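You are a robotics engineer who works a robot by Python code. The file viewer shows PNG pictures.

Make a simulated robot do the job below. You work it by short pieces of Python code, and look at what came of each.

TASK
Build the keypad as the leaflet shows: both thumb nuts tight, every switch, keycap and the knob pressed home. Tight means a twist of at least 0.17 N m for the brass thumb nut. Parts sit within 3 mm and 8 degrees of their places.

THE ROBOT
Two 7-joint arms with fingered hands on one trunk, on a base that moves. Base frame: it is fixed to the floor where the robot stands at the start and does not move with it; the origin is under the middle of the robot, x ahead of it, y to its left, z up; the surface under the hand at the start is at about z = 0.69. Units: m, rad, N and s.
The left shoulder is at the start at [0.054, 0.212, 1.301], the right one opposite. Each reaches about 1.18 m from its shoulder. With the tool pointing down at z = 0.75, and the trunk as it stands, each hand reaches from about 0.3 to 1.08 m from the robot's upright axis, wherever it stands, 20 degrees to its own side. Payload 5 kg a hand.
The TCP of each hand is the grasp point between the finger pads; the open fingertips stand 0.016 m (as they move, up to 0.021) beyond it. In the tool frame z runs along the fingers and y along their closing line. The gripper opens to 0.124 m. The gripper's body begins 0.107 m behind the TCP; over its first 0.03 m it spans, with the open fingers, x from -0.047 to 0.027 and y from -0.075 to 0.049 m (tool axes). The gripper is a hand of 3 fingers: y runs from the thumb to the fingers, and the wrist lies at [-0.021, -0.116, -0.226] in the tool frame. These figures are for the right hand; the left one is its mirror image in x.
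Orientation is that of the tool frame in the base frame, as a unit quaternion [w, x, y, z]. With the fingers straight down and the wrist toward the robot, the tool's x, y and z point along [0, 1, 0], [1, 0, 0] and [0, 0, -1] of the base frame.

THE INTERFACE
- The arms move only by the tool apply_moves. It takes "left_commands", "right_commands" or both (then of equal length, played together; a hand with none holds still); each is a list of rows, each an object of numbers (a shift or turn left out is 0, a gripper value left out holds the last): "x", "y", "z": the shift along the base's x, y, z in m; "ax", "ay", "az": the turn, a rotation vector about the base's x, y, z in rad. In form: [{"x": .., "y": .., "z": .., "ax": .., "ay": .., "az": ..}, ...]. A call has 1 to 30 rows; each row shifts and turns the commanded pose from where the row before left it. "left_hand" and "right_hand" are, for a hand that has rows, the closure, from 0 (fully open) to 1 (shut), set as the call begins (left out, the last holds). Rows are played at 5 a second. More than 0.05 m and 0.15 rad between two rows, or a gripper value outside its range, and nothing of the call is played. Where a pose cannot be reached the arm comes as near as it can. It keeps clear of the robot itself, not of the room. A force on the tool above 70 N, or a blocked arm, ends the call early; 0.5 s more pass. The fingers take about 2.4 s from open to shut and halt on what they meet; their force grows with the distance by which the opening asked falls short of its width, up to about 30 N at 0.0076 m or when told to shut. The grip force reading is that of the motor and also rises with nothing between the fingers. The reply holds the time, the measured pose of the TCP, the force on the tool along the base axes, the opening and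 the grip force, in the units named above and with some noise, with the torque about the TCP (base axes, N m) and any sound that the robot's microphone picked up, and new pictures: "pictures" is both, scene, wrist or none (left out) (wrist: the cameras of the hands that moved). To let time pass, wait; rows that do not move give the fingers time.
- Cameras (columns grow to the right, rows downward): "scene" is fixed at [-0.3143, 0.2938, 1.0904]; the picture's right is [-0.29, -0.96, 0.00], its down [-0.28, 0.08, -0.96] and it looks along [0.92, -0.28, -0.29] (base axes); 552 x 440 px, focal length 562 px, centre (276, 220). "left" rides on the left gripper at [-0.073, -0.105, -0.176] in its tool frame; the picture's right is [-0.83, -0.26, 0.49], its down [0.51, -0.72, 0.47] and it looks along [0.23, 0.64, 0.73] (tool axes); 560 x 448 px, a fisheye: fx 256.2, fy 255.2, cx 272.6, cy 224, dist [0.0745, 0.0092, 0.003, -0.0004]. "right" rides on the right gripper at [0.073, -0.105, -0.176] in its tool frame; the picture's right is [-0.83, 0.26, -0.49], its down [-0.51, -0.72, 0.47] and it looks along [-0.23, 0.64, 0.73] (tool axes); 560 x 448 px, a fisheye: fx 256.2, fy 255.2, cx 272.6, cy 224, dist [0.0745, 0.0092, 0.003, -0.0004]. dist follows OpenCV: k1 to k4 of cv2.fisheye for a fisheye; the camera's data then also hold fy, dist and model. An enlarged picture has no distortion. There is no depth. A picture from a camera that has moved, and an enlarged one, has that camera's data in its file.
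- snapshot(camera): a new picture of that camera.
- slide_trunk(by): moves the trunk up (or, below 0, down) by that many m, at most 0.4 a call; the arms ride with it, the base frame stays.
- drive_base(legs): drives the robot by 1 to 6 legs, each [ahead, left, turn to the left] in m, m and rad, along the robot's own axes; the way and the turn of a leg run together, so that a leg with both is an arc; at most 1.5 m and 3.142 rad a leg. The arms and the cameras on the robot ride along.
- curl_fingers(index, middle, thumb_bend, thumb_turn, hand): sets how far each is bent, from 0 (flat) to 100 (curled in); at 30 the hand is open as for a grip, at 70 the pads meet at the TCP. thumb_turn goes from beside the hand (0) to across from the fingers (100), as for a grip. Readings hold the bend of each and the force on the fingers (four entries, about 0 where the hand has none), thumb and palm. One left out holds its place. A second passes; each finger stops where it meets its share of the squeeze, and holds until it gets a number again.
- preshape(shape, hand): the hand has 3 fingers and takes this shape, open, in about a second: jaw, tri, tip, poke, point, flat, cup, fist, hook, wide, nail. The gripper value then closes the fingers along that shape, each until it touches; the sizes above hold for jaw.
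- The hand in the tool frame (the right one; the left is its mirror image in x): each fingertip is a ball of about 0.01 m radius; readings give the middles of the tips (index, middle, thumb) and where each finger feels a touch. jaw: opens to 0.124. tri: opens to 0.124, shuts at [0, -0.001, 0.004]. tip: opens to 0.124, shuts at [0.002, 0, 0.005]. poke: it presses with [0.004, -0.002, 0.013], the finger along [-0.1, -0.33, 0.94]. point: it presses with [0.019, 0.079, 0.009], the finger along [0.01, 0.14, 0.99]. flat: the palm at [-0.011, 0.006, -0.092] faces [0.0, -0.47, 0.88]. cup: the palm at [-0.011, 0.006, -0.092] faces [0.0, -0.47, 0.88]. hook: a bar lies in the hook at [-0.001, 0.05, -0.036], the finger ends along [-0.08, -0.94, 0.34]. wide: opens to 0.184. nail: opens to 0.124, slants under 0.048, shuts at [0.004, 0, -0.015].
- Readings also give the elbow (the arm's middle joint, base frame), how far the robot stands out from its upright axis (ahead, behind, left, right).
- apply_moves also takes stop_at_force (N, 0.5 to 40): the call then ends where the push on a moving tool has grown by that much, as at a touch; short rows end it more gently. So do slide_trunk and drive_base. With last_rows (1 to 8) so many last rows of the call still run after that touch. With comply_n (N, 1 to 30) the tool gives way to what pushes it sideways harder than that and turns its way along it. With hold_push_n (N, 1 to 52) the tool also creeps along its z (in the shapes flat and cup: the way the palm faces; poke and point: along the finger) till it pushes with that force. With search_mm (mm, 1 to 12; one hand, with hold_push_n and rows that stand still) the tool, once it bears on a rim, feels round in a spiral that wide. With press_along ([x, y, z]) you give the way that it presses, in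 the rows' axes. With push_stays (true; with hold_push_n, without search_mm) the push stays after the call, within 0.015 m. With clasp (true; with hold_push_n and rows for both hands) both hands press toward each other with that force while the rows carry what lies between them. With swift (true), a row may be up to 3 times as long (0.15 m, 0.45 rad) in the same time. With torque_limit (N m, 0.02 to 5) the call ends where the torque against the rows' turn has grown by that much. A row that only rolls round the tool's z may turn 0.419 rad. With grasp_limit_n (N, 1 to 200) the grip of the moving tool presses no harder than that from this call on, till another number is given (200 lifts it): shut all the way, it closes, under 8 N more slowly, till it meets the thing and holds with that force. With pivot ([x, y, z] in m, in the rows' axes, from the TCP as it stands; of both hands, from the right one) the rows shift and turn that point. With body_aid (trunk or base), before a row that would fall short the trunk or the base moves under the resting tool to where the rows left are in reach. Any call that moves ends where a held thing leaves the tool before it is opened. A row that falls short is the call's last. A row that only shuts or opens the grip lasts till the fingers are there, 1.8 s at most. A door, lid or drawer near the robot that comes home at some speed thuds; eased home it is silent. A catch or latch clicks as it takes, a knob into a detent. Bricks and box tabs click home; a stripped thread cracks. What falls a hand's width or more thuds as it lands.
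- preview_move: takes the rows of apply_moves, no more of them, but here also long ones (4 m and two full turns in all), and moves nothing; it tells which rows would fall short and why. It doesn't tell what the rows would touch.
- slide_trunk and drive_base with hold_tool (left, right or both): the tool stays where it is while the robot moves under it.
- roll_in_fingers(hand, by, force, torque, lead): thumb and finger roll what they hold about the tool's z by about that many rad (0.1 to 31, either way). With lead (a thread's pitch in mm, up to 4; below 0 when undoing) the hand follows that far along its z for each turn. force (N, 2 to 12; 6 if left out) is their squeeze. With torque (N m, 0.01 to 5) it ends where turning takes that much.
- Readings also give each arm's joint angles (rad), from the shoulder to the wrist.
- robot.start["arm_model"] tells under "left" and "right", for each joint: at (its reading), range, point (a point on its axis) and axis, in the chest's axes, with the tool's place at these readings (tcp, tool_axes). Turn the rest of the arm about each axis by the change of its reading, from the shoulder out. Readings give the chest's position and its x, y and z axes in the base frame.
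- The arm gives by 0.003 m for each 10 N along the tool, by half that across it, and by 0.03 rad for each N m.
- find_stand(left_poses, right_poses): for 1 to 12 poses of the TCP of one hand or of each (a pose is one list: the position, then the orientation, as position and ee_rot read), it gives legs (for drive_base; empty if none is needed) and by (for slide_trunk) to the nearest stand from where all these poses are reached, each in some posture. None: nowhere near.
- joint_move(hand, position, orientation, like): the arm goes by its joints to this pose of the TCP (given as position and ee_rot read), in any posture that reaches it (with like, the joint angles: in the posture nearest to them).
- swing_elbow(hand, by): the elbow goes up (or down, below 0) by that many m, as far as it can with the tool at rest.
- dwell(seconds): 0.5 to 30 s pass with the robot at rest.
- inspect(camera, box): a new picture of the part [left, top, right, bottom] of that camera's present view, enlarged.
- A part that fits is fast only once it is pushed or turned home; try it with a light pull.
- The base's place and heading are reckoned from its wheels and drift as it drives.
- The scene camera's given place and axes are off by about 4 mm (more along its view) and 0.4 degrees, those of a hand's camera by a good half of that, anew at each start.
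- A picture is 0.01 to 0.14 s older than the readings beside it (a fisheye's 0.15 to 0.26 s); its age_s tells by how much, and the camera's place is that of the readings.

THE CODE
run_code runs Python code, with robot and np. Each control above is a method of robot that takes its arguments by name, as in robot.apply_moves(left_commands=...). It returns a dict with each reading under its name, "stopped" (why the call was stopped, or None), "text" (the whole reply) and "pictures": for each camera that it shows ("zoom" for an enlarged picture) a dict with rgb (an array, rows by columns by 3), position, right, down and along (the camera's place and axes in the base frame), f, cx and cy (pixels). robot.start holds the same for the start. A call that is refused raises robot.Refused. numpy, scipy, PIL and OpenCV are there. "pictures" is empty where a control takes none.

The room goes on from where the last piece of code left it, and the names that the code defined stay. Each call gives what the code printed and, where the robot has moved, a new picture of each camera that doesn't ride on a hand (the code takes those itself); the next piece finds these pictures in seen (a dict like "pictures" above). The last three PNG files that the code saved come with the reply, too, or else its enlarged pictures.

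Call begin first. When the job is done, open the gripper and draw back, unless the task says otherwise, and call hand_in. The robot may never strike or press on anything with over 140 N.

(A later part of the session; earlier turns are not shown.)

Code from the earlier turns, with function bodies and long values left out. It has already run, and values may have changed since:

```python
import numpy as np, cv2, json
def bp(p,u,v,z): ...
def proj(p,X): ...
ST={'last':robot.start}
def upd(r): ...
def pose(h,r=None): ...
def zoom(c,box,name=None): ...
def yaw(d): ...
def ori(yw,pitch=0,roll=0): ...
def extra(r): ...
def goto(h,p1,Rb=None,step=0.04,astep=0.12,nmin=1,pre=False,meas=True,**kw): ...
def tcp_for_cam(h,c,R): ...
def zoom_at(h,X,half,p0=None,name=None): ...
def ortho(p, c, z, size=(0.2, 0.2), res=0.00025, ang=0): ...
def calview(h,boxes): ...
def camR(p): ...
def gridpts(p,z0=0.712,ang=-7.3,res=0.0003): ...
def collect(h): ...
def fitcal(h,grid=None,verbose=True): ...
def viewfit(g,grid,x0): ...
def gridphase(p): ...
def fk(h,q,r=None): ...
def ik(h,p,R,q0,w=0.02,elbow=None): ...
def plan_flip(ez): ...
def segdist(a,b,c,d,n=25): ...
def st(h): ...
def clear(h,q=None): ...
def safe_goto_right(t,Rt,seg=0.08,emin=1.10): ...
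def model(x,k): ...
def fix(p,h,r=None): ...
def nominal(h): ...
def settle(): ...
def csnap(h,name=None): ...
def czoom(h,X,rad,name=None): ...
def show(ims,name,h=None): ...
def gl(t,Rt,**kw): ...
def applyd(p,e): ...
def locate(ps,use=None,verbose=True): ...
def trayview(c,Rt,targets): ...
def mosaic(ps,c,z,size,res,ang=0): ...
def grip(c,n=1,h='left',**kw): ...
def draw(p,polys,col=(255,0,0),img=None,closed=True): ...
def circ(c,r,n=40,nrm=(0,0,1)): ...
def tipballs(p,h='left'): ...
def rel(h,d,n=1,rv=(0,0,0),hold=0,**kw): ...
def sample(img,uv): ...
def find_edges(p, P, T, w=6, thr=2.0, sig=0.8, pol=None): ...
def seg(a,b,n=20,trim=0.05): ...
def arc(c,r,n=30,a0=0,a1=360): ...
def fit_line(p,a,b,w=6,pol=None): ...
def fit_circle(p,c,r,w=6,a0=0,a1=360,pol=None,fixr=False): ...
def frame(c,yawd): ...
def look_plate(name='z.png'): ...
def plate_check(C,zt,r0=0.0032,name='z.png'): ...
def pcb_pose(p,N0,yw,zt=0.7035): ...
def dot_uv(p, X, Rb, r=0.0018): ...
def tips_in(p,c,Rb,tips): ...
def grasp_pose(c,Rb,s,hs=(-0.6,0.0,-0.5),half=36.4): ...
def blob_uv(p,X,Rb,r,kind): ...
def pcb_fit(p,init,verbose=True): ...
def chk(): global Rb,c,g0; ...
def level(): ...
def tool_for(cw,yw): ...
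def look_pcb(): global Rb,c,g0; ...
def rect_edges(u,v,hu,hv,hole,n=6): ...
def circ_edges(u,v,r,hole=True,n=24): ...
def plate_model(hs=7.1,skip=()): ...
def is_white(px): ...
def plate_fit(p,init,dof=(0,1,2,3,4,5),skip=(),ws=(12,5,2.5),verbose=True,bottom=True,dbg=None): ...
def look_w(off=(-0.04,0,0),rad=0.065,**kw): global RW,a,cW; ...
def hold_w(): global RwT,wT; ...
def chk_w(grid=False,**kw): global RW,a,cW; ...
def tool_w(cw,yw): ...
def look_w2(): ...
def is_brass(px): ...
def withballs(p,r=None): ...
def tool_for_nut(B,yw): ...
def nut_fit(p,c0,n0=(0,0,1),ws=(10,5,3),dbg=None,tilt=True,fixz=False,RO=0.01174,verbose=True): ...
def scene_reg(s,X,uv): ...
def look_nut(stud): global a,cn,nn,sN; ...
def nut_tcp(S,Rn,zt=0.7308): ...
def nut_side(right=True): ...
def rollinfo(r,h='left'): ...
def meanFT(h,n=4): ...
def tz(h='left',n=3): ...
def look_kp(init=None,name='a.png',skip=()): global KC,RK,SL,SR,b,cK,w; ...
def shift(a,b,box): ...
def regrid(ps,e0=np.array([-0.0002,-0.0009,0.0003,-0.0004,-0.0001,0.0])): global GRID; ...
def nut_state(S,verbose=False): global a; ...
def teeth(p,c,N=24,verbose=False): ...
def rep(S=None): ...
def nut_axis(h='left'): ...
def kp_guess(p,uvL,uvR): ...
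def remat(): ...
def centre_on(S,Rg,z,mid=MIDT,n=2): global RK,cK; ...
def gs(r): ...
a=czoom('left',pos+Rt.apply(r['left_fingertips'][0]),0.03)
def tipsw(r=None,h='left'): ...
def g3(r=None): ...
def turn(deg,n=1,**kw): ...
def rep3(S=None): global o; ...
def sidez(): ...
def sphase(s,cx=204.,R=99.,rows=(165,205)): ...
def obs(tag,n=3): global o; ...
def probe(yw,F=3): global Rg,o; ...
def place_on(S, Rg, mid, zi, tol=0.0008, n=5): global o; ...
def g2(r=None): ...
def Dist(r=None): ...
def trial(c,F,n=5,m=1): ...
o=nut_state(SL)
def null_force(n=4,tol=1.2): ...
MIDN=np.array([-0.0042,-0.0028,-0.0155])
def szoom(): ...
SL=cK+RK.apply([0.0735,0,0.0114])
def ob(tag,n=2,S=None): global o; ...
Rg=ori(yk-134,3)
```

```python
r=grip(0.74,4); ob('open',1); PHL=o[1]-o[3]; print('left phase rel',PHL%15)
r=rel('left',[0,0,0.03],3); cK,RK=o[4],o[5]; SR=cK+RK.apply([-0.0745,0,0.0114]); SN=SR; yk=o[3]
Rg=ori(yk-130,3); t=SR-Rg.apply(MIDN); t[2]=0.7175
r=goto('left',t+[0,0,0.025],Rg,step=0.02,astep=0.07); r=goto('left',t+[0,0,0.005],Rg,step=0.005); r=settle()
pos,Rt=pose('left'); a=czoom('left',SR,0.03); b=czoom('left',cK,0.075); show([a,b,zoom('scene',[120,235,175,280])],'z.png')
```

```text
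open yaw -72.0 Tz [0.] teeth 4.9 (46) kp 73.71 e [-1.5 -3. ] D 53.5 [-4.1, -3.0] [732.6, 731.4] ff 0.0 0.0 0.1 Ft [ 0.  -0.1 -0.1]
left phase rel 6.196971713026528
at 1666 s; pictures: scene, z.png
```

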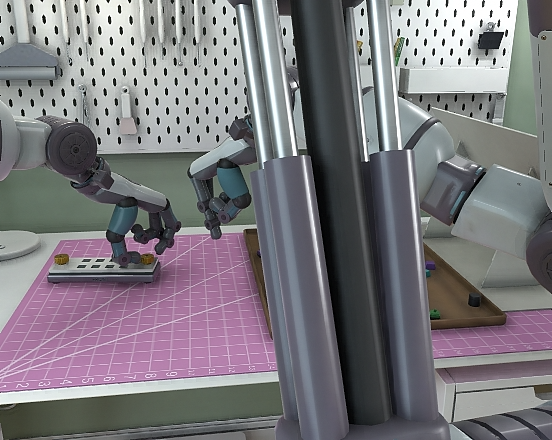

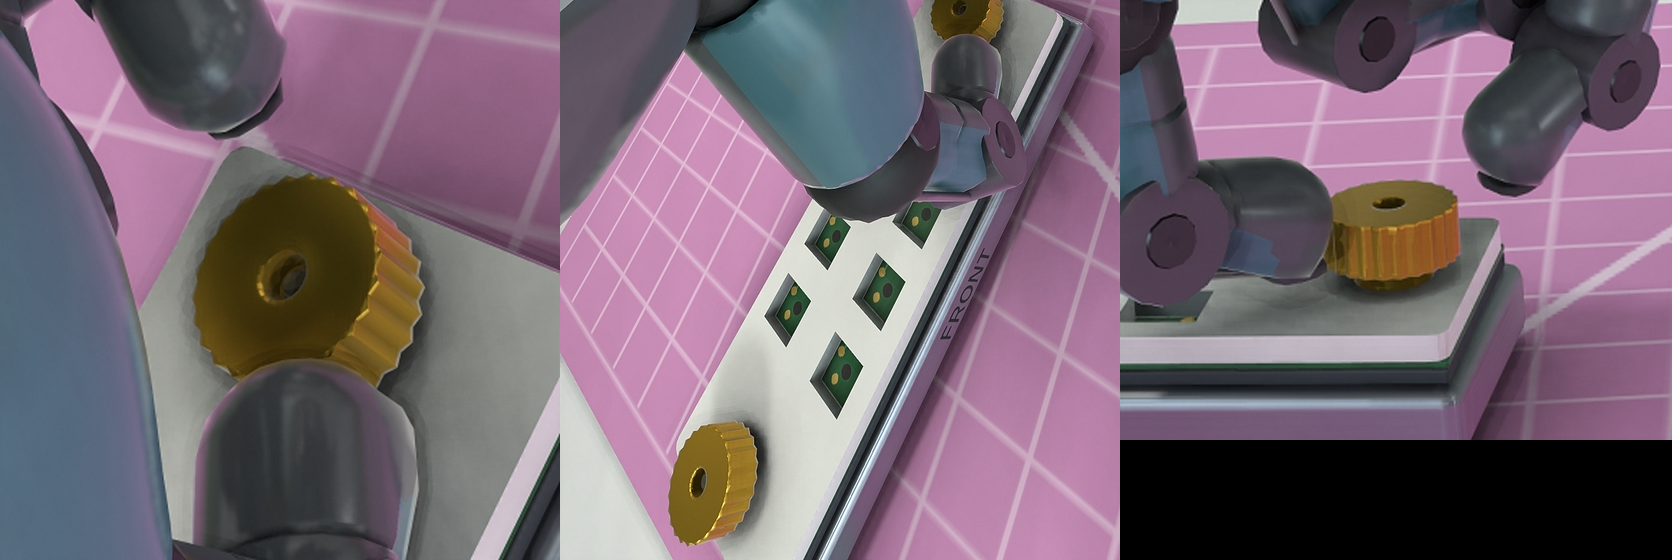

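```python
r=rel('left',[0,0,0.015],2)
Rg=ori(-15,3); t=SR-Rg.apply(MIDN); t[2]=0.7175
r=goto('left',t+[0,0,0.02],Rg,step=0.02,astep=0.09); r=goto('left',t+[0,0,0.002],Rg,step=0.005); r=settle(); st('left')
MIDN=np.array([-0.0042,-0.0020,-0.0155]); place_on(SR,Rg,MIDN,0.7316,n=4); ob('open',1)
show([a,czoom('left',cK,0.075),zoom('scene',[120,235,175,280])],'z.png')
```

```text
left t 1670.9 p [0.6339 0.2349 0.7194] rv [ -0.1  -3.  -15.1] F [0.1, 0.1, -0.4] T [0.01, 0.0, 0.01] gap 0.0324 gf 0.0 stop None
   elbow [0.2746, 0.6569, 0.9588] [0.892, 0.62, -1.089, 1.883, 0.211, -1.115, 0.902] {'stand': [0.62, 0.62], 'lampR': [0.81, 0.81], 'lampL': [0.43, 0.43]}
  d [-3.5  1.8 -3.5] [0.32, -0.31, 0.15]
  d [-1.7 -1.6 -1. ] [-0.41, 0.46, -0.26]
  d [ 0.6  1.2 -0.8] [-0.06, -0.03, -0.12]
  d [-1.1  0.4  0.1] [0.21, -0.12, 0.25]
open yaw -15.1 Tz [0.01] teeth 1.2 (45) kp 72.21 e [-0.5 -2.8] D 53.5 [-4.1, -3.0] [731.5, 730.2] ff 0.0 0.0 0.1 Ft [-0.3 -0.1 -0.2]
at 1675 s; pictures: scene, z.png
```

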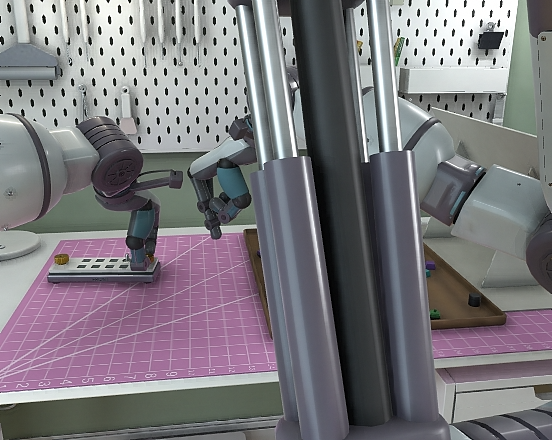

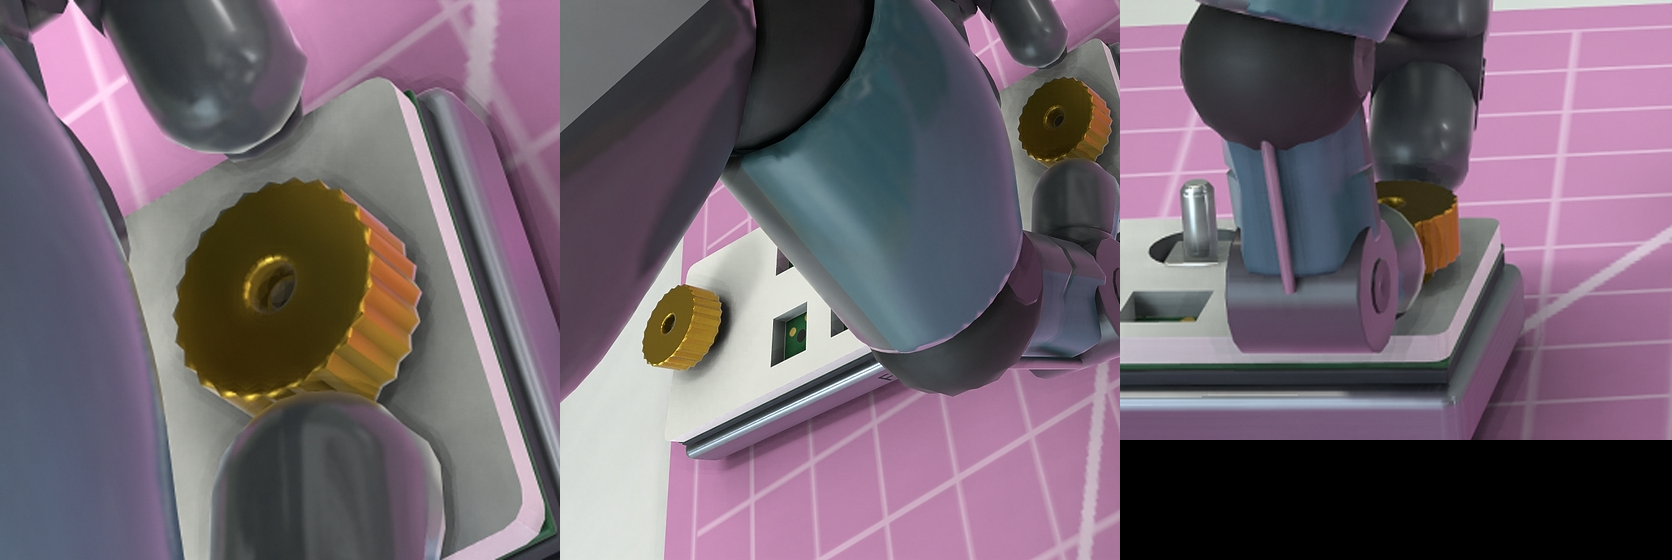

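```python
r=grip(1.0,5,grasp_limit_n=9); ob('grip',2)
for k in range(8):
    if Dist()<0.0345: break
    r=turn(3,1); T=ob('turn',2)
    if T>0.11: break
show([a],'z.png')
```

```text
grip yaw -15.1 Tz [-0.02  0.01] teeth 0.7 (14) kp 72.22 e [-0.3  1.8] D 36.8 [-5.2, -2.9] [730.2, 732.1] ff 9.3 8.2 9.0 Ft [-0.2  1.3 -2.4]
turn yaw -18.1 Tz [0.03 0.04] teeth 0.9 (29) kp 74.11 e [-0.1  1.8] D 36.8 [-5.2, -2.9] [730.1, 731.9] ff 8.8 8.0 9.4 Ft [ 0.2  1.2 -1.8]
turn yaw -20.5 Tz [0.04 0.07] teeth 7.0 (9) kp 72.44 e [-1.1  1.9] D 36.8 [-5.2, -2.9] [730.4, 732.3] ff 8.4 7.6 9.1 Ft [ 0.2  0.7 -0.4]
turn yaw -23.9 Tz [0.06 0.09] teeth 1.6 (6) kp 72.85 e [-1.3  2.2] D 36.1 [-5.2, -4.1] [730.4, 732.2] ff 8.4 7.8 9.1 Ft [-0.5  0.3 -0. ]
turn yaw -27.0 Tz [0.06 0.06] teeth 3.6 (4) kp 74.22 e [0.8 1. ] D 35.8 [-5.2, -4.9] [731.1, 731.9] ff 8.5 7.7 9.1 Ft [ 0.   0.5 -0.3]
turn yaw -29.7 Tz [0.09 0.04] teeth 6.1 (30) kp 73.88 e [0.1 1.3] D 35.9 [-5.2, -3.2] [730.1, 731.0] ff 9.7 9.0 8.9 Ft [-0.2  1.1 -1.7]
turn yaw -32.8 Tz [0.05 0.06] teeth -3.1 (8) kp 74.52 e [-0.9  4.5] D 35.9 [-5.2, -3.2] [730.4, 731.3] ff 9.3 9.0 9.3 Ft [-0.2  0.4  0.1]
turn yaw -35.8 Tz [0.06 0.04] teeth -0.5 (10) kp 74.22 e [-0.9  4.1] D 36.4 [-5.2, -2.1] [729.1, 730.8] ff 9.6 9.0 8.9 Ft [0.1 0.2 0. ]
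turn yaw -39.0 Tz [0.06 0.06] teeth 0.8 (2) kp 74.23 e [-0.   4.5] D 36.0 [-4.5, -3.1] [729.7, 731.3] ff 10.3 9.4 9.0 Ft [ 0.1  0.9 -2.1]
at 1691 s; pictures: scene, z.png
```

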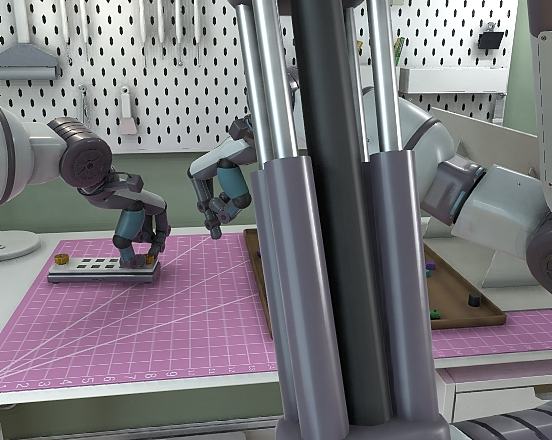

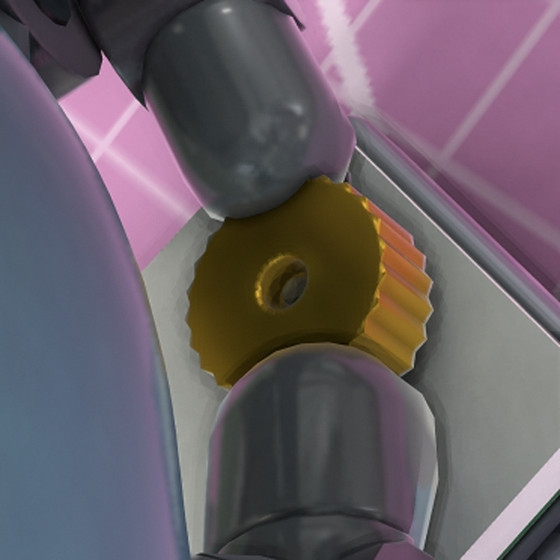

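```python
def nut_state(S,verbose=False,c0=None):
    global a
    pos,Rt=pose('left'); T=np.array(ST['last']['left_fingertips'])
    if c0 is None:
        c0=pos+Rt.apply((T[0]+T[2])/2+[0,0.0005 if Dist()<0.045 else -0.002,0]); c0[2]=0.7322
    a=czoom('left',S,0.028); b=czoom('left',cK,0.075); withballs(a); D=[]
    c_,R_=plate_fit(b,(cK,RK),dof=(0,1,5),bottom=False,verbose=False)
    cn,nn=nut_fit(a,c0,dbg=D,tilt=False,fixz=True,verbose=False,ws=(16,8,4,3)); a['dbg']=D[0]
    ph,amp=teeth(a,cn,verbose=verbose); yk=R_.as_euler('ZYX',degrees=True)[0]
    return cn,ph,amp,yk,c_,R_
ob('now',2); ims=[a['dbg'][150:420,150:450]]
for k in range(2):
    r=turn(3,1); T=ob('turn',2); ims.append(a['dbg'][150:420,150:450])
show(ims,'z.png')
```

```text
now yaw -39.0 Tz [0.08 0.06] teeth -3.2 (31) kp 74.22 e [-0.5 -0.7] D 36.0 [-4.5, -3.1] [729.7, 731.3] ff 10.2 9.5 9.1 Ft [ 0.4  0.9 -2.3]
turn yaw -41.6 Tz [0.05 0.07] teeth -4.3 (31) kp 74.45 e [-0.5 -0.6] D 36.6 [-4.5, -3.1] [729.5, 731.5] ff 9.4 9.0 9.4 Ft [0.1 0.8 0.1]
turn yaw -44.8 Tz [0.11 0.04] teeth -6.7 (34) kp 73.70 e [1.1 0.4] D 36.6 [-4.5, -3.1] [732.5, 734.5] ff 8.7 10.7 8.1 Ft [ 2.1 -1.8 -0.3]
at 1695 s; pictures: scene, z.png
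```

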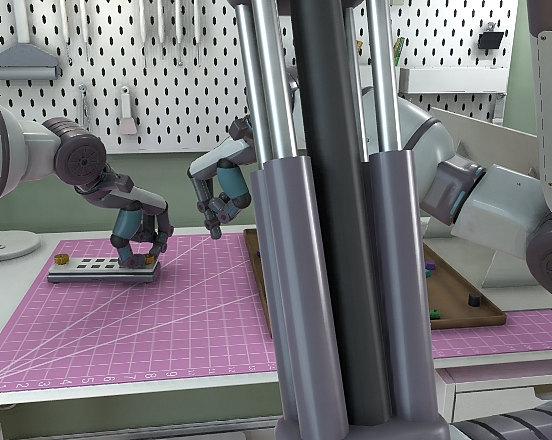

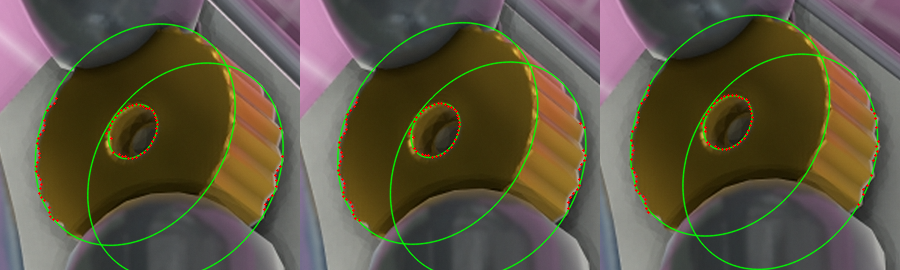

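```python
def cycle(y0,y1,F,target=0.225,zi=0.7314,dstep=5):
    global Rg,o
    r=grip(0.74,4,grasp_limit_n=200); r=settle(); o=nut_state(SN)
    Rg=ori(y0,3); t=o[0]-Rg.apply(MIDN); t[2]=0.7175
    goto('left',t,Rg,step=0.003,astep=0.09); place_on(SN,Rg,MIDN,zi,n=3); ob('open',1)
    r=grip(1.0,5,grasp_limit_n=9)
    if Dist()>0.0345 and F>9:
        for f in np.arange(12,F+0.1,3): r=grip(1.0,2,grasp_limit_n=float(f))
    ob('grip',1); y=y0; T=0
    while y-dstep>=y1-0.1:
        if Dist()<0.0340: print('sunk'); break
        d=dstep if T<0.17 else 2.5
        r=turn(d,1); y-=d; T=ob('turn',2 if T<0.17 else 3)
        e=pose('left')[1].inv().apply(o[0]-pose('left')[0])[0]-np.mean(np.array(ST['last']['left_fingertips'])[[0,2],0])
        if T>target or abs(e)>0.003: break
    return T
T=cycle(-8,-43,12); show([a['dbg']],'z.png')
```

```text
d [-0.9 -1.4 -1.7] [0.04, -0.05, -0.09]
  d [ 0.2  0.1 -0.5] [0.3, 0.12, -0.11]
open yaw -7.9 Tz [-0.01] teeth -6.7 (48) kp 74.05 e [-0.7 -1.7] D 53.4 [-3.8, -3.2] [731.8, 731.2] ff 0.1 0.0 0.0 Ft [ 0.1  0.1 -0.3]
grip yaw -7.7 Tz [0.07] teeth 7.4 (40) kp 69.56 e [-0.5  0.8] D 37.6 [-6.0, -3.2] [729.0, 730.9] ff 10.6 9.8 11.8 Ft [0.8 0.1 0.3]
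turn yaw -12.9 Tz [0.11 0.08] teeth 3.0 (38) kp 71.93 e [-1.5  0.1] D 37.6 [-6.0, -3.2] [729.0, 730.9] ff 11.2 9.8 12.0 Ft [ 1.1  1.2 -0.5]
turn yaw -18.0 Tz [0.12 0.05] teeth -2.1 (39) kp 73.92 e [-0.5  0.9] D 39.4 [-5.6, -3.2] [731.2, 731.7] ff 11.5 9.9 12.2 Ft [ 1.6  1.8 -0.6]
turn yaw -22.8 Tz [0.09 0.08] teeth -6.7 (35) kp 74.21 e [-1.  -0.8] D 39.4 [-5.6, -3.2] [731.1, 731.8] ff 11.5 9.9 11.9 Ft [ 1.6  1.7 -0.4]
turn yaw -28.0 Tz [0.08 0.09] teeth 2.7 (34) kp 74.08 e [-0.3  0.4] D 39.4 [-5.6, -3.2] [731.3, 732.0] ff 11.3 10.1 12.1 Ft [ 3.9  0.5 -1.2]
turn yaw -32.8 Tz [0.09 0.11] teeth -0.4 (34) kp 74.25 e [ 0.2 -0.1] D 38.3 [-6.7, -3.7] [730.3, 731.3] ff 11.4 9.5 11.7 Ft [ 3.5  1.5 -2.6]
turn yaw -37.9 Tz [0.13 0.11] teeth -4.5 (29) kp 74.46 e [-0.3  0.9] D 37.9 [-6.2, -4.3] [730.0, 731.2] ff 11.1 10.2 12.2 Ft [ 4.2  0.2 -3.3]
turn yaw -42.8 Tz [0.08 0.1 ] teeth 6.2 (31) kp 73.55 e [1.1 1.7] D 37.9 [-6.2, -4.3] [731.7, 733.0] ff 11.0 10.0 11.9 Ft [ 3.1  0.3 -0.4]
at 1715 s; pictures: scene, z.png
```

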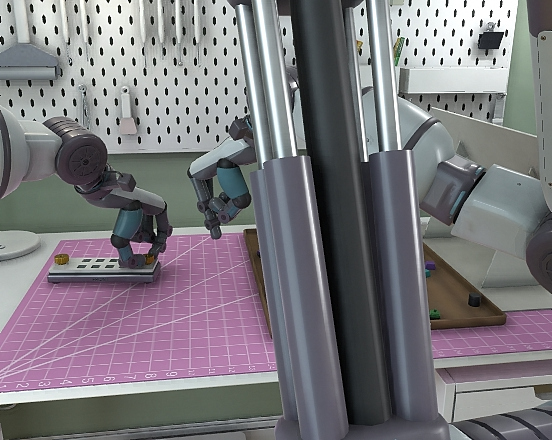

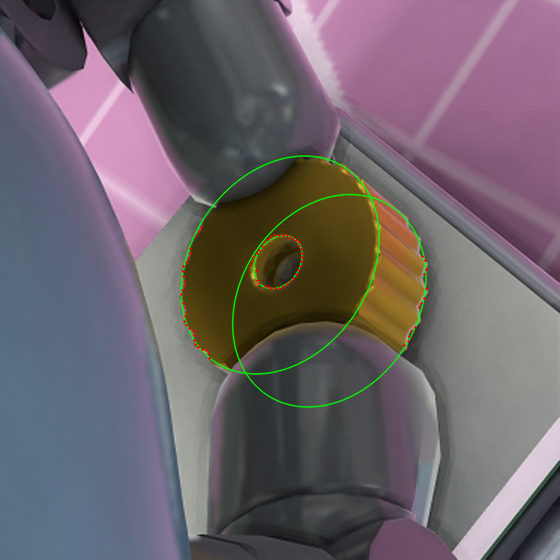

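```python
T=cycle(8,-28,15,dstep=6)
if T<0.225: T=cycle(8,-28,15,dstep=6)
show([a['dbg']],'z.png'); st('left')
```

```text
d [ 0.8  0.3 -3.9] [0.07, -0.15, 0.12]
  d [ 0.1  0.3 -0.7] [0.21, -0.34, -0.35]
open yaw 7.8 Tz [-0.01] teeth 7.0 (47) kp 73.65 e [-0.6 -2.4] D 54.0 [-4.0, -2.7] [732.1, 730.8] ff 0.0 0.1 0.1 Ft [0.1 0.2 0.1]
grip yaw 7.9 Tz [0.09] teeth 6.5 (34) kp 73.61 e [0.5 0.3] D 36.5 [-6.2, -3.1] [729.3, 730.7] ff 14.2 13.2 15.3 Ft [ 1.2  0.9 -0.6]
turn yaw 2.2 Tz [0.08 0.12] teeth 3.3 (36) kp 71.21 e [-0.3 -0.5] D 36.5 [-6.2, -4.3] [729.4, 730.1] ff 14.8 14.0 14.9 Ft [-0.   0.8 -0.1]
turn yaw -3.5 Tz [0.11 0.14] teeth -1.6 (37) kp 73.69 e [0.6 0.6] D 36.5 [-6.2, -4.3] [729.7, 730.4] ff 14.7 14.7 14.7 Ft [-0.4 -0.6  0.1]
turn yaw -9.8 Tz [0.13 0.14] teeth 6.8 (36) kp 72.76 e [0.1 1.2] D 36.8 [-6.2, -3.9] [729.8, 729.2] ff 15.3 14.0 14.7 Ft [-1.   1.4 -0.3]
turn yaw -15.7 Tz [0.12 0.13] teeth 0.6 (35) kp 72.78 e [0.5 0.9] D 37.6 [-6.2, -3.5] [730.4, 730.8] ff 13.9 14.9 14.9 Ft [ 0.4 -0.9 -0.6]
turn yaw -21.7 Tz [0.16 0.13] teeth -5.2 (34) kp 74.12 e [ 0.2 -0.1] D 37.7 [-6.2, -2.8] [730.0, 729.5] ff 14.3 14.6 14.9 Ft [ 0.6 -0.5  0.2]
turn yaw -27.8 Tz [0.17 0.1 ] teeth 3.8 (33) kp 73.46 e [0.7 0.9] D 37.7 [-6.2, -2.8] [730.2, 729.7] ff 15.3 14.1 15.2 Ft [ 2.9  0.8 -0.1]
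  d [ 0.2 -1.1 -2. ] [-0.06, 0.11, -0.16]
  d [-0.  -0.7  0. ] [-0.21, 0.13, 0.0]
open yaw 8.1 Tz [0.04] teeth 4.8 (46) kp 73.56 e [-1.6 -1.4] D 52.9 [-3.7, -2.9] [731.4, 729.8] ff 0.0 0.0 0.1 Ft [-0.  -0.3 -0.1]
grip yaw 8.1 Tz [0.01] teeth 5.8 (8) kp 73.75 e [-0.4  0.3] D 37.1 [-5.2, -1.9] [728.8, 729.2] ff 13.2 12.5 15.0 Ft [ 2.2 -0.1 -0.1]
turn yaw 2.4 Tz [0.03 0.06] teeth -3.9 (2) kp 66.23 e [-0.5 -1. ] D 37.4 [-4.7, -1.9] [730.9, 731.3] ff 14.1 12.6 14.8 Ft [3.6 0.3 0. ]
turn yaw -3.8 Tz [ 0.02 -0.04] teeth 4.8 (32) kp 73.76 e [-1.4 -0.1] D 37.9 [-6.4, -2.5] [729.7, 730.5] ff 12.7 13.7 15.2 Ft [ 3.7 -0.1 -0.5]
turn yaw -9.9 Tz [0.05 0.01] teeth 5.0 (41) kp 73.55 e [-0.1  0.1] D 37.4 [-6.4, -4.3] [729.5, 730.4] ff 11.9 13.9 15.3 Ft [ 2.3 -2.  -2.4]
turn yaw -15.5 Tz [0.11 0.06] teeth 4.2 (31) kp 73.40 e [0.2 0.9] D 38.0 [-6.4, -4.2] [730.3, 732.3] ff 13.7 13.9 15.4 Ft [-0.4 -0.1 -1.8]
turn yaw -21.8 Tz [0.14 0.18] teeth 3.9 (29) kp 73.99 e [-0.7  0.9] D 37.8 [-6.4, -5.0] [729.1, 730.0] ff 14.1 14.5 14.8 Ft [-0.4 -0.5 -0.2]
turn yaw -27.7 Tz [0.15 0.16] teeth -0.3 (32) kp 73.82 e [1.  0.3] D 37.8 [-6.4, -5.0] [729.1, 730.0] ff 15.1 13.2 14.8 Ft [ 0.1  1.8 -0.2]
left t 1756.0 p [0.6313 0.2351 0.7144] rv [ -1.1  -2.7 -27.7] F [1.3, -0.2, 0.9] T [0.03, 0.03, 0.16] gap 0.0148 gf 14.8 stop None
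   elbow [0.2864, 0.6815, 0.9829] [0.955, 0.681, -1.152, 1.861, 0.379, -0.941, 0.71] {'stand': [0.65, 0.63], 'lampR': [0.83, 0.83], 'lampL': [0.43, 0.43]}
at 1756 s; pictures: scene, z.png
```

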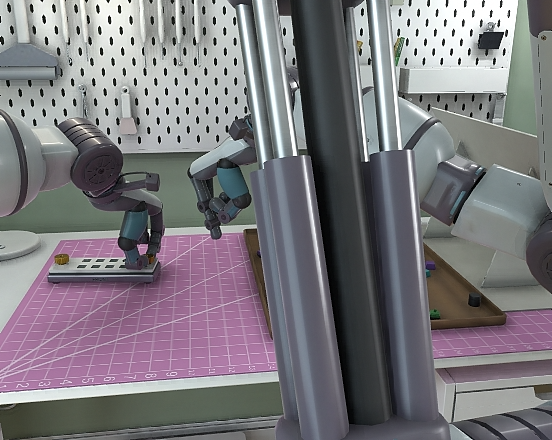

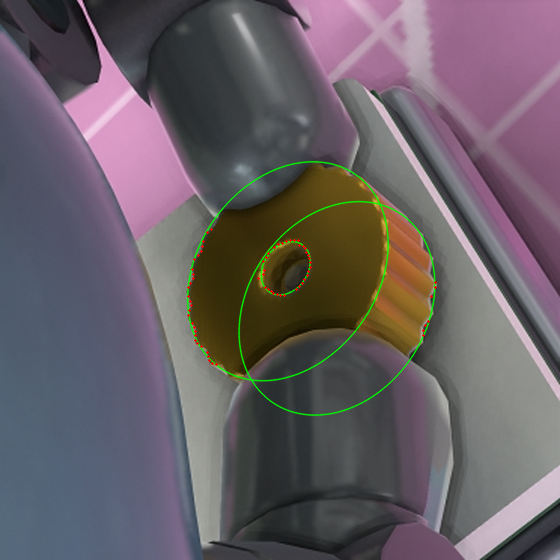

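```python
r=grip(1.0,2,grasp_limit_n=18)
for k in range(2):
    r=turn(5,1); T=ob('turn',2)
T=cycle(10,-38,18,dstep=6,zi=0.7318)
show([a['dbg']],'z.png')
```

```text
turn yaw -32.4 Tz [0.16 0.13] teeth -4.7 (32) kp 74.37 e [-0.6 -0.1] D 37.6 [-5.0, -3.7] [730.6, 730.9] ff 15.5 17.3 18.1 Ft [-1.1 -1.8  0.2]
turn yaw -37.4 Tz [0.19 0.19] teeth 5.9 (32) kp 74.28 e [-0.8 -0.9] D 37.6 [-5.0, -3.7] [729.7, 729.8] ff 15.7 17.2 17.6 Ft [-0.6 -1.7 -0.1]
  d [ 1.8 -0.4 -5.4] [0.18, -0.04, 0.39]
  d [-1.8  1.  -0.3] [0.02, -0.19, 0.04]
  d [ 0.5 -1.1  0.1] [-0.15, -0.04, 0.02]
open yaw 9.8 Tz [-0.01] teeth 6.1 (47) kp 73.71 e [-1.7 -1.1] D 52.6 [-3.6, -3.5] [731.7, 728.7] ff 0.0 0.1 0.1 Ft [0.2 0.4 0.1]
grip yaw 10.0 Tz [0.03] teeth 6.4 (35) kp 73.65 e [-1.6  0.5] D 37.1 [-5.1, -2.6] [730.3, 729.5] ff 15.8 15.5 17.7 Ft [ 0.5  0.3 -0. ]
turn yaw 4.3 Tz [0.17 0.16] teeth 5.4 (35) kp 45.96 e [-0.7  0.5] D 37.4 [-5.1, -3.8] [730.8, 732.5] ff 16.8 15.9 17.7 Ft [1.2 0.6 0.3]
turn yaw -1.8 Tz [0.18 0.18] teeth 1.2 (35) kp 73.71 e [-0.6  1.1] D 37.4 [-5.1, -3.8] [730.5, 732.2] ff 18.2 16.2 18.2 Ft [2.3 1.8 0.4]
turn yaw -4.1 Tz [0.17 0.17 0.22] teeth -2.8 (37) kp 73.73 e [-0.5  0.6] D 36.7 [-5.1, -2.9] [731.0, 731.4] ff 17.8 17.2 18.1 Ft [-0.3  0.7 -0.4]
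turn yaw -6.9 Tz [0.21 0.19 0.19] teeth -5.1 (37) kp 70.32 e [ 0.1 -0.1] D 36.7 [-5.1, -2.9] [731.0, 731.4] ff 18.0 17.5 17.6 Ft [-0.   0.6 -0. ]
turn yaw -9.2 Tz [0.27 0.22 0.19] teeth -7.4 (36) kp 73.76 e [0.6 0.9] D 36.4 [-6.1, -2.9] [731.3, 731.3] ff 18.3 17.8 18.0 Ft [ 1.   0.3 -0.1]
at 1782 s; pictures: scene, z.png
```

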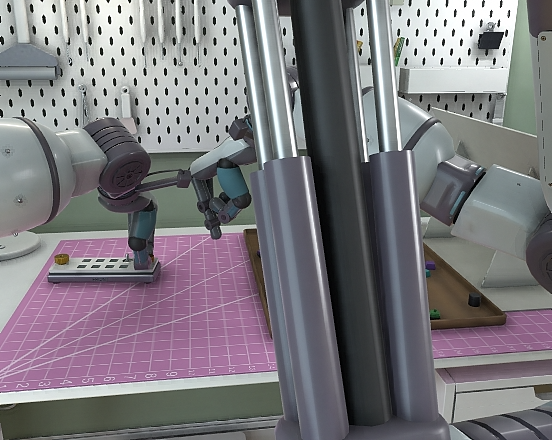

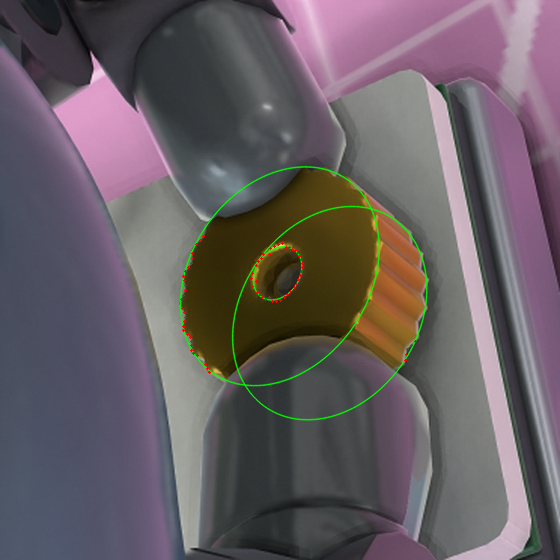

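```python
for k in range(4):
    r=turn(4,1); T=ob('turn',5)
    if Dist()<0.034 or T>0.24: break
print(T)
```

```text
turn yaw -13.2 Tz [0.17 0.21 0.22 0.21 0.23] teeth 3.2 (35) kp 72.33 e [-1.   1.2] D 36.4 [-6.1, -2.9] [730.1, 730.0] ff 19.8 16.6 17.9 Ft [0.3 2.9 0.5]
turn yaw -16.9 Tz [0.21 0.2  0.24 0.17 0.24] teeth 0.2 (34) kp 73.02 e [-0.5  1.3] D 36.4 [-6.1, -2.9] [730.3, 730.2] ff 19.2 16.2 17.6 Ft [1.1 2.3 0.1]
turn yaw -21.1 Tz [0.23 0.19 0.24 0.21 0.21] teeth -3.1 (35) kp 72.60 e [-0.7  0.8] D 36.8 [-6.1, -2.5] [730.2, 729.4] ff 19.3 16.0 18.1 Ft [1.3 2.3 0.2]
turn yaw -24.8 Tz [0.24 0.19 0.22 0.22 0.24] teeth -5.7 (33) kp 73.62 e [-1.9  1.3] D 36.8 [-6.1, -2.5] [730.3, 729.6] ff 19.4 16.8 18.2 Ft [0.7 1.8 0. ]
0.2251897227976424
at 1795 s; pictures: scene, 2640_zoom.png, 2647_zoom.png, 2648_zoom.png
```

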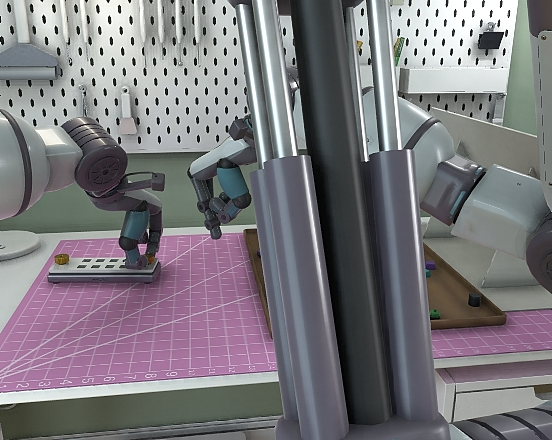

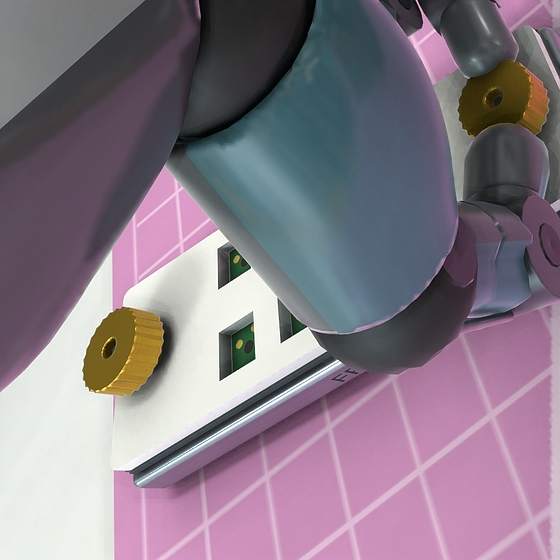

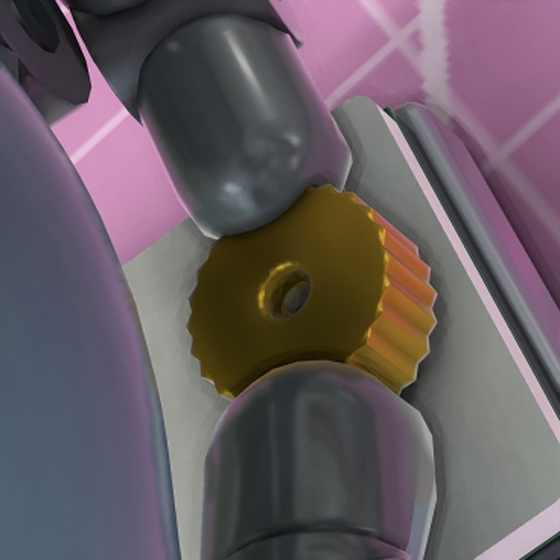

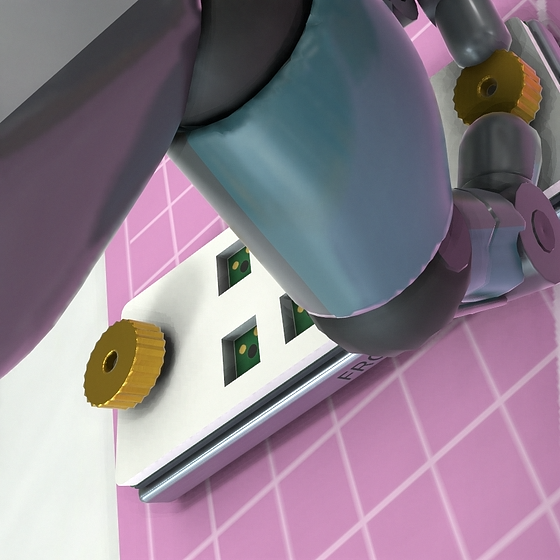

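```python
r=grip(0.74,4,grasp_limit_n=200); ob('open',1); PHR=o[1]-73.7; print(PHR%15)
r=rel('left',[0,0,0.04],4); r=gl(np.array([0.665,0.36,0.785]),ori(-70),step=0.02,astep=0.1); remat(); cK,RK=look_kp()
SL=cK+RK.apply([0.0735,0,0.0114]); SR=cK+RK.apply([-0.0745,0,0.0114])
def nut_phases():
    out=[]
    for S in (SL,SR):
        a=czoom('left',S,0.025); w_=czoom('left',cK,0.09); c_,R_=plate_fit(w_,(cK,RK),dof=(0,1,5),bottom=False,verbose=False,skip=SKIP); withballs(a)
        cn,_=nut_fit(a,S+(c_-cK)+[0,0,0.0026],tilt=False,fixz=True,verbose=False,ws=(12,6,3)); ph,amp=teeth(a,cn); out.append((round((ph-R_.as_euler('ZYX',degrees=True)[0])%15,1),round(amp)))
    print('nut phases',out)
SKIP=()
nut_phases()
ims=[]
for S in (SL,SR):
    u=proj(seen['scene'],S)[0]; ims.append(zoom('scene',[u[0]-14,u[1]-10,u[0]+14,u[1]+14]))
show(ims,'z.png')
```

```text
open yaw -25.4 Tz [0.01] teeth -4.9 (49) kp 73.21 e [-1.6 -0.9] D 53.6 [-4.3, -3.0] [731.3, 729.5] ff 0.0 0.0 0.0 Ft [ 0.  -0.2 -0.2]
11.439507037716751
mat change: deg -0.21 mm [-1.92  0.73] 0.12351263456197858
locate 359 [-1.38 -0.8  -0.34 -0.55  0.36 -0.63] 0.1
plate n 143 med 0.16 c [0.647  0.3041 0.7182] ypr [73.14  0.    0.  ]
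plate n 143 med 0.16 c [0.647  0.3041 0.7182] ypr [73.14  0.    0.  ]
nut phases [(np.float64(6.5), 16), (np.float64(11.9), 59)]
at 1801 s; pictures: scene, a.png, z.png
```

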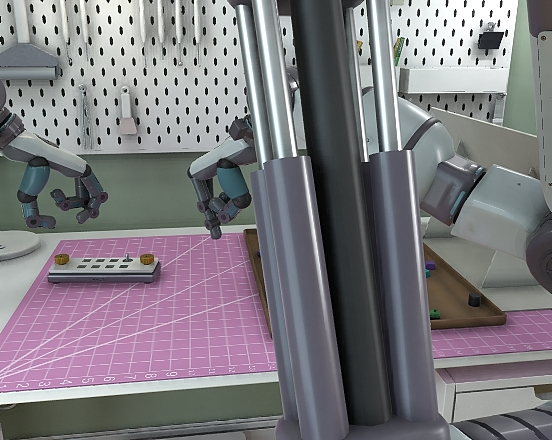

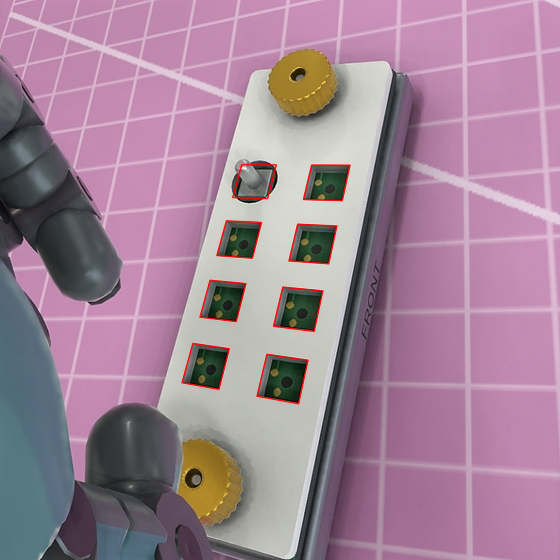

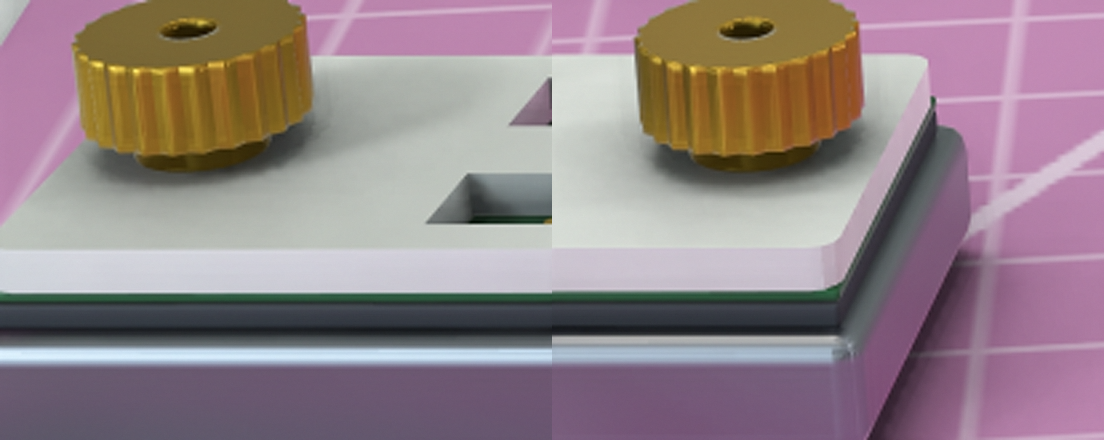

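```python
def park_right():
    for t,y,pt in [((0.45,0.0,0.78),10,0),((0.33,-0.11,0.765),-5,-8),((0.26,-0.18,0.755),-12,-20),((0.19,-0.23,0.748),-15,-25),((0.16,-0.30,0.748),-22,-25)]:
        r=goto('right',t,ori(y,pt),step=0.025,astep=0.08)
        if r['stopped'] or 'out of reach' in r['text'] or clear('right')['stand'][0]<0.13: break
    st('right')
park_right()
Rg=ori(-40); X=np.array([0.608,0.017,0.704])
r=gl(np.array([0.62,0.15,0.77]),ori(-50)); r=gl(X+Rg.apply([0.02,0,0])+[0,0,0.02],Rg); r=settle(); st('left')
l=csnap('left'); a=czoom('left',X,0.06); show([l,a],'z.png')
```

```text
right t 1808.7 p [ 0.1609 -0.2977  0.7471] rv [  4.8  24.8 -21.8] F [-0.8, -0.6, -0.7] T [-0.01, 0.01, 0.01] gap 0.0002 gf 0.1 stop None
   elbow [-0.2865, -0.2991, 1.1094] [-0.763, 0.583, 0.616, 2.327, 0.724, -1.187, 0.438] {'stand': [0.18, 0.17], 'lampR': [0.56, 0.56], 'lampL': [0.66, 0.76]}
left t 1812.8 p [0.6238 0.0315 0.7241] rv [ -0.1  -0.1 -40.2] F [-0.3, -0.7, -0.4] T [0.01, 0.0, 0.0] gap 0.0341 gf 0.0 stop None
   elbow [0.3716, 0.5293, 0.9677] [1.108, 0.335, -1.306, 1.672, 0.442, -1.033, 0.618] {'stand': [0.47, 0.44], 'lampR': [0.66, 0.66], 'lampL': [0.4, 0.4]}
at 1813 s; pictures: scene, z.png
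```

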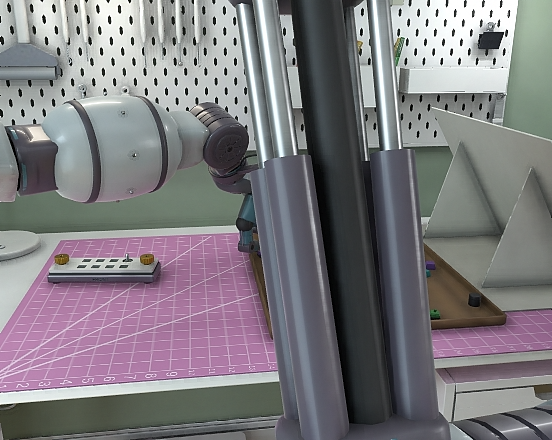

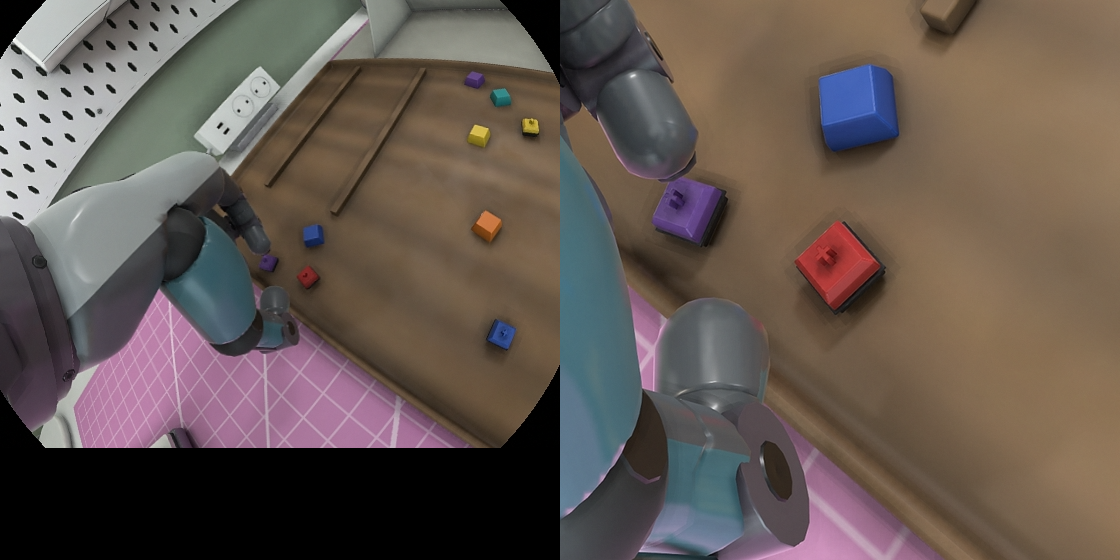

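```python
Xr=bp(a,840-560,267,0.704); print(Xr)
z1=czoom('left',Xr,0.018); z2=czoom('left',bp(a,690-560,210,0.704),0.018); w=czoom('left',Xr+[0.01,0,0],0.09)
O=ortho(w,Xr+[0.01,0,0],0.703,size=(0.14,0.14),res=0.00025)
show([z1,z2,O],'z.png')
```

```text
[0.6042 0.0169 0.704 ]
at 1813 s; pictures: z.png
```

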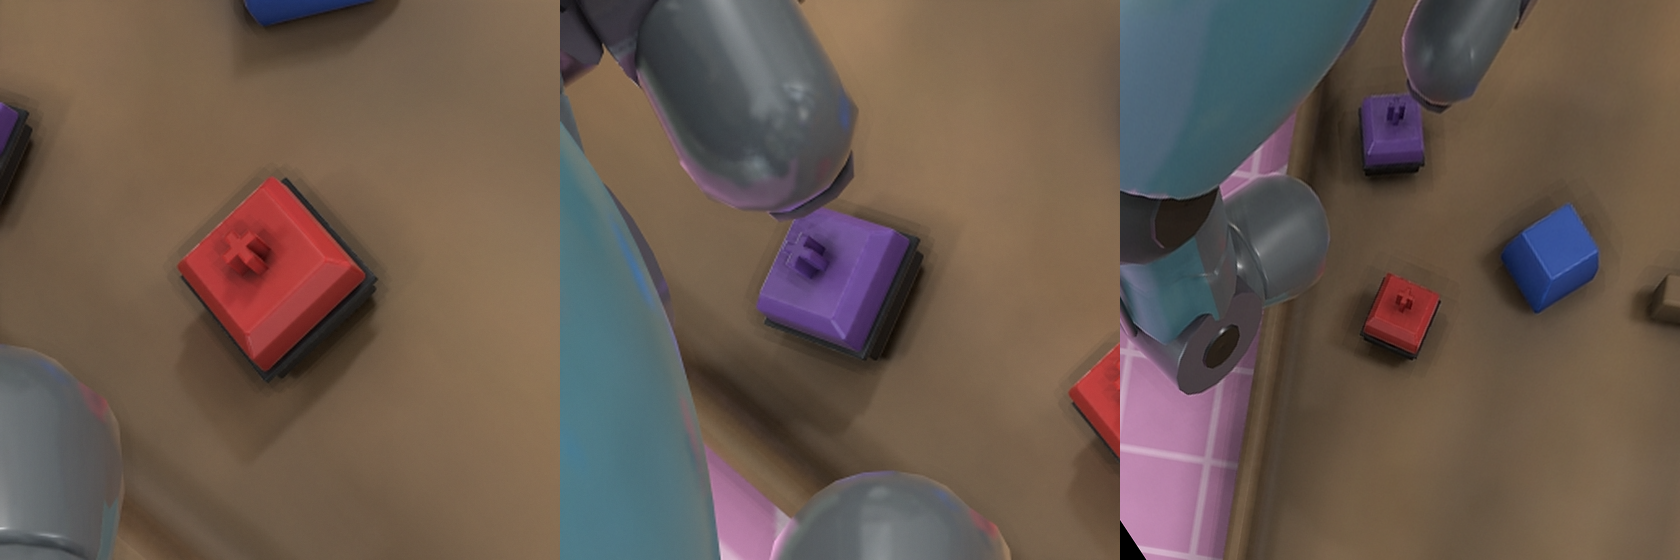

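```python
r=rel('left',[0,0,0.05],2); Rg=ori(-88); Pv=np.array([0.42,0.27,0.80])
r=gl(np.array([0.52,0.18,0.79]),ori(-65)); r=gl(Pv,Rg); r=settle(); st('left')
def side(c,rad=0.06):
    r=grip(c,5,grasp_limit_n=200); r=settle(); T=tipsw(); m=(T[0]+T[2])/2+[0,0,0.008]; u=proj(seen['scene'],m)[0]; h=562*rad/np.linalg.norm(m-seen['scene']['position'])
    s=zoom('scene',[u[0]-h,u[1]-h*0.8,u[0]+h,u[1]+h*0.8]); print(c,(np.array(r['left_fingertips'])*1000).round(1).tolist(),r['left_finger_gap'],r['left_bend'],r['left_finger forces'])
    return draw(s,[circ(t,0.0083,nrm=t-s['position']) for t in T[[0,2]]])
ims=[side(c) for c in (0.85,0.95,1.0)]; show(ims,'a.png')
r=upd(robot.preshape(shape='tip',hand='left')); r=grip(0.8,9)
ims=[side(c) for c in (0.85,0.92,1.0)]; show(ims,'z.png')
```

```text
left t 1817.6 p [0.4202 0.2679 0.8008] rv [  0.2   0.  -88.2] F [0.5, 1.1, -0.5] T [-0.01, 0.03, 0.0] gap 0.0341 gf 0.0 stop None
   elbow [0.2805, 0.7878, 1.1183] [1.237, 0.995, -1.48, 2.225, 1.192, -0.801, -0.386] {'stand': [0.71, 0.61], 'lampR': [0.87, 0.87], 'lampL': [0.42, 0.42]}
0.85 [[-4.9, 18.9, -13.7], [12.2, -4.3, -57.3], [-2.9, -21.1, -17.1]] 0.0186 [73.0, 93.0, 50.0, 100.0] [0.0, 0.0, 0.1, 0.1, 0.0, 0.0]
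0.95 [[-5.7, 12.8, -14.8], [13.1, -3.8, -57.1], [-3.5, -14.1, -15.8]] 0.0064 [74.0, 93.0, 50.0, 100.0] [0.1, 0.0, 0.0, 0.0, 0.1, 0.1]
1.0 [[-6.7, 6.2, -16.5], [12.5, -3.5, -71.7], [-2.8, -7.8, -17.1]] 0.0001 [76.0, 100.0, 55.0, 100.0] [0.0, 0.0, 0.1, 0.0, 0.0, 0.0]
0.85 [[-2.1, 18.5, 4.9], [13.0, -3.6, -56.5], [0.3, -20.0, 3.7]] 0.0168 [63.0, 93.0, 65.0, 100.0] [0.0, 0.1, 0.0, 0.0, 0.0, 0.1]
0.92 [[-2.9, 15.0, 5.8], [13.0, -3.6, -56.5], [-0.8, -15.1, 4.7]] 0.009 [65.0, 93.0, 68.0, 100.0] [0.0, 0.1, 0.1, 0.0, 0.0, 0.0]
1.0 [[-4.1, 7.7, 4.9], [13.6, -3.4, -69.9], [1.0, -5.7, 3.4]] 0.0 [70.0, 100.0, 70.0, 100.0] [0.0, 0.1, 0.0, 0.0, 0.0, 0.0]
at 1837 s; pictures: scene, a.png, z.png
```

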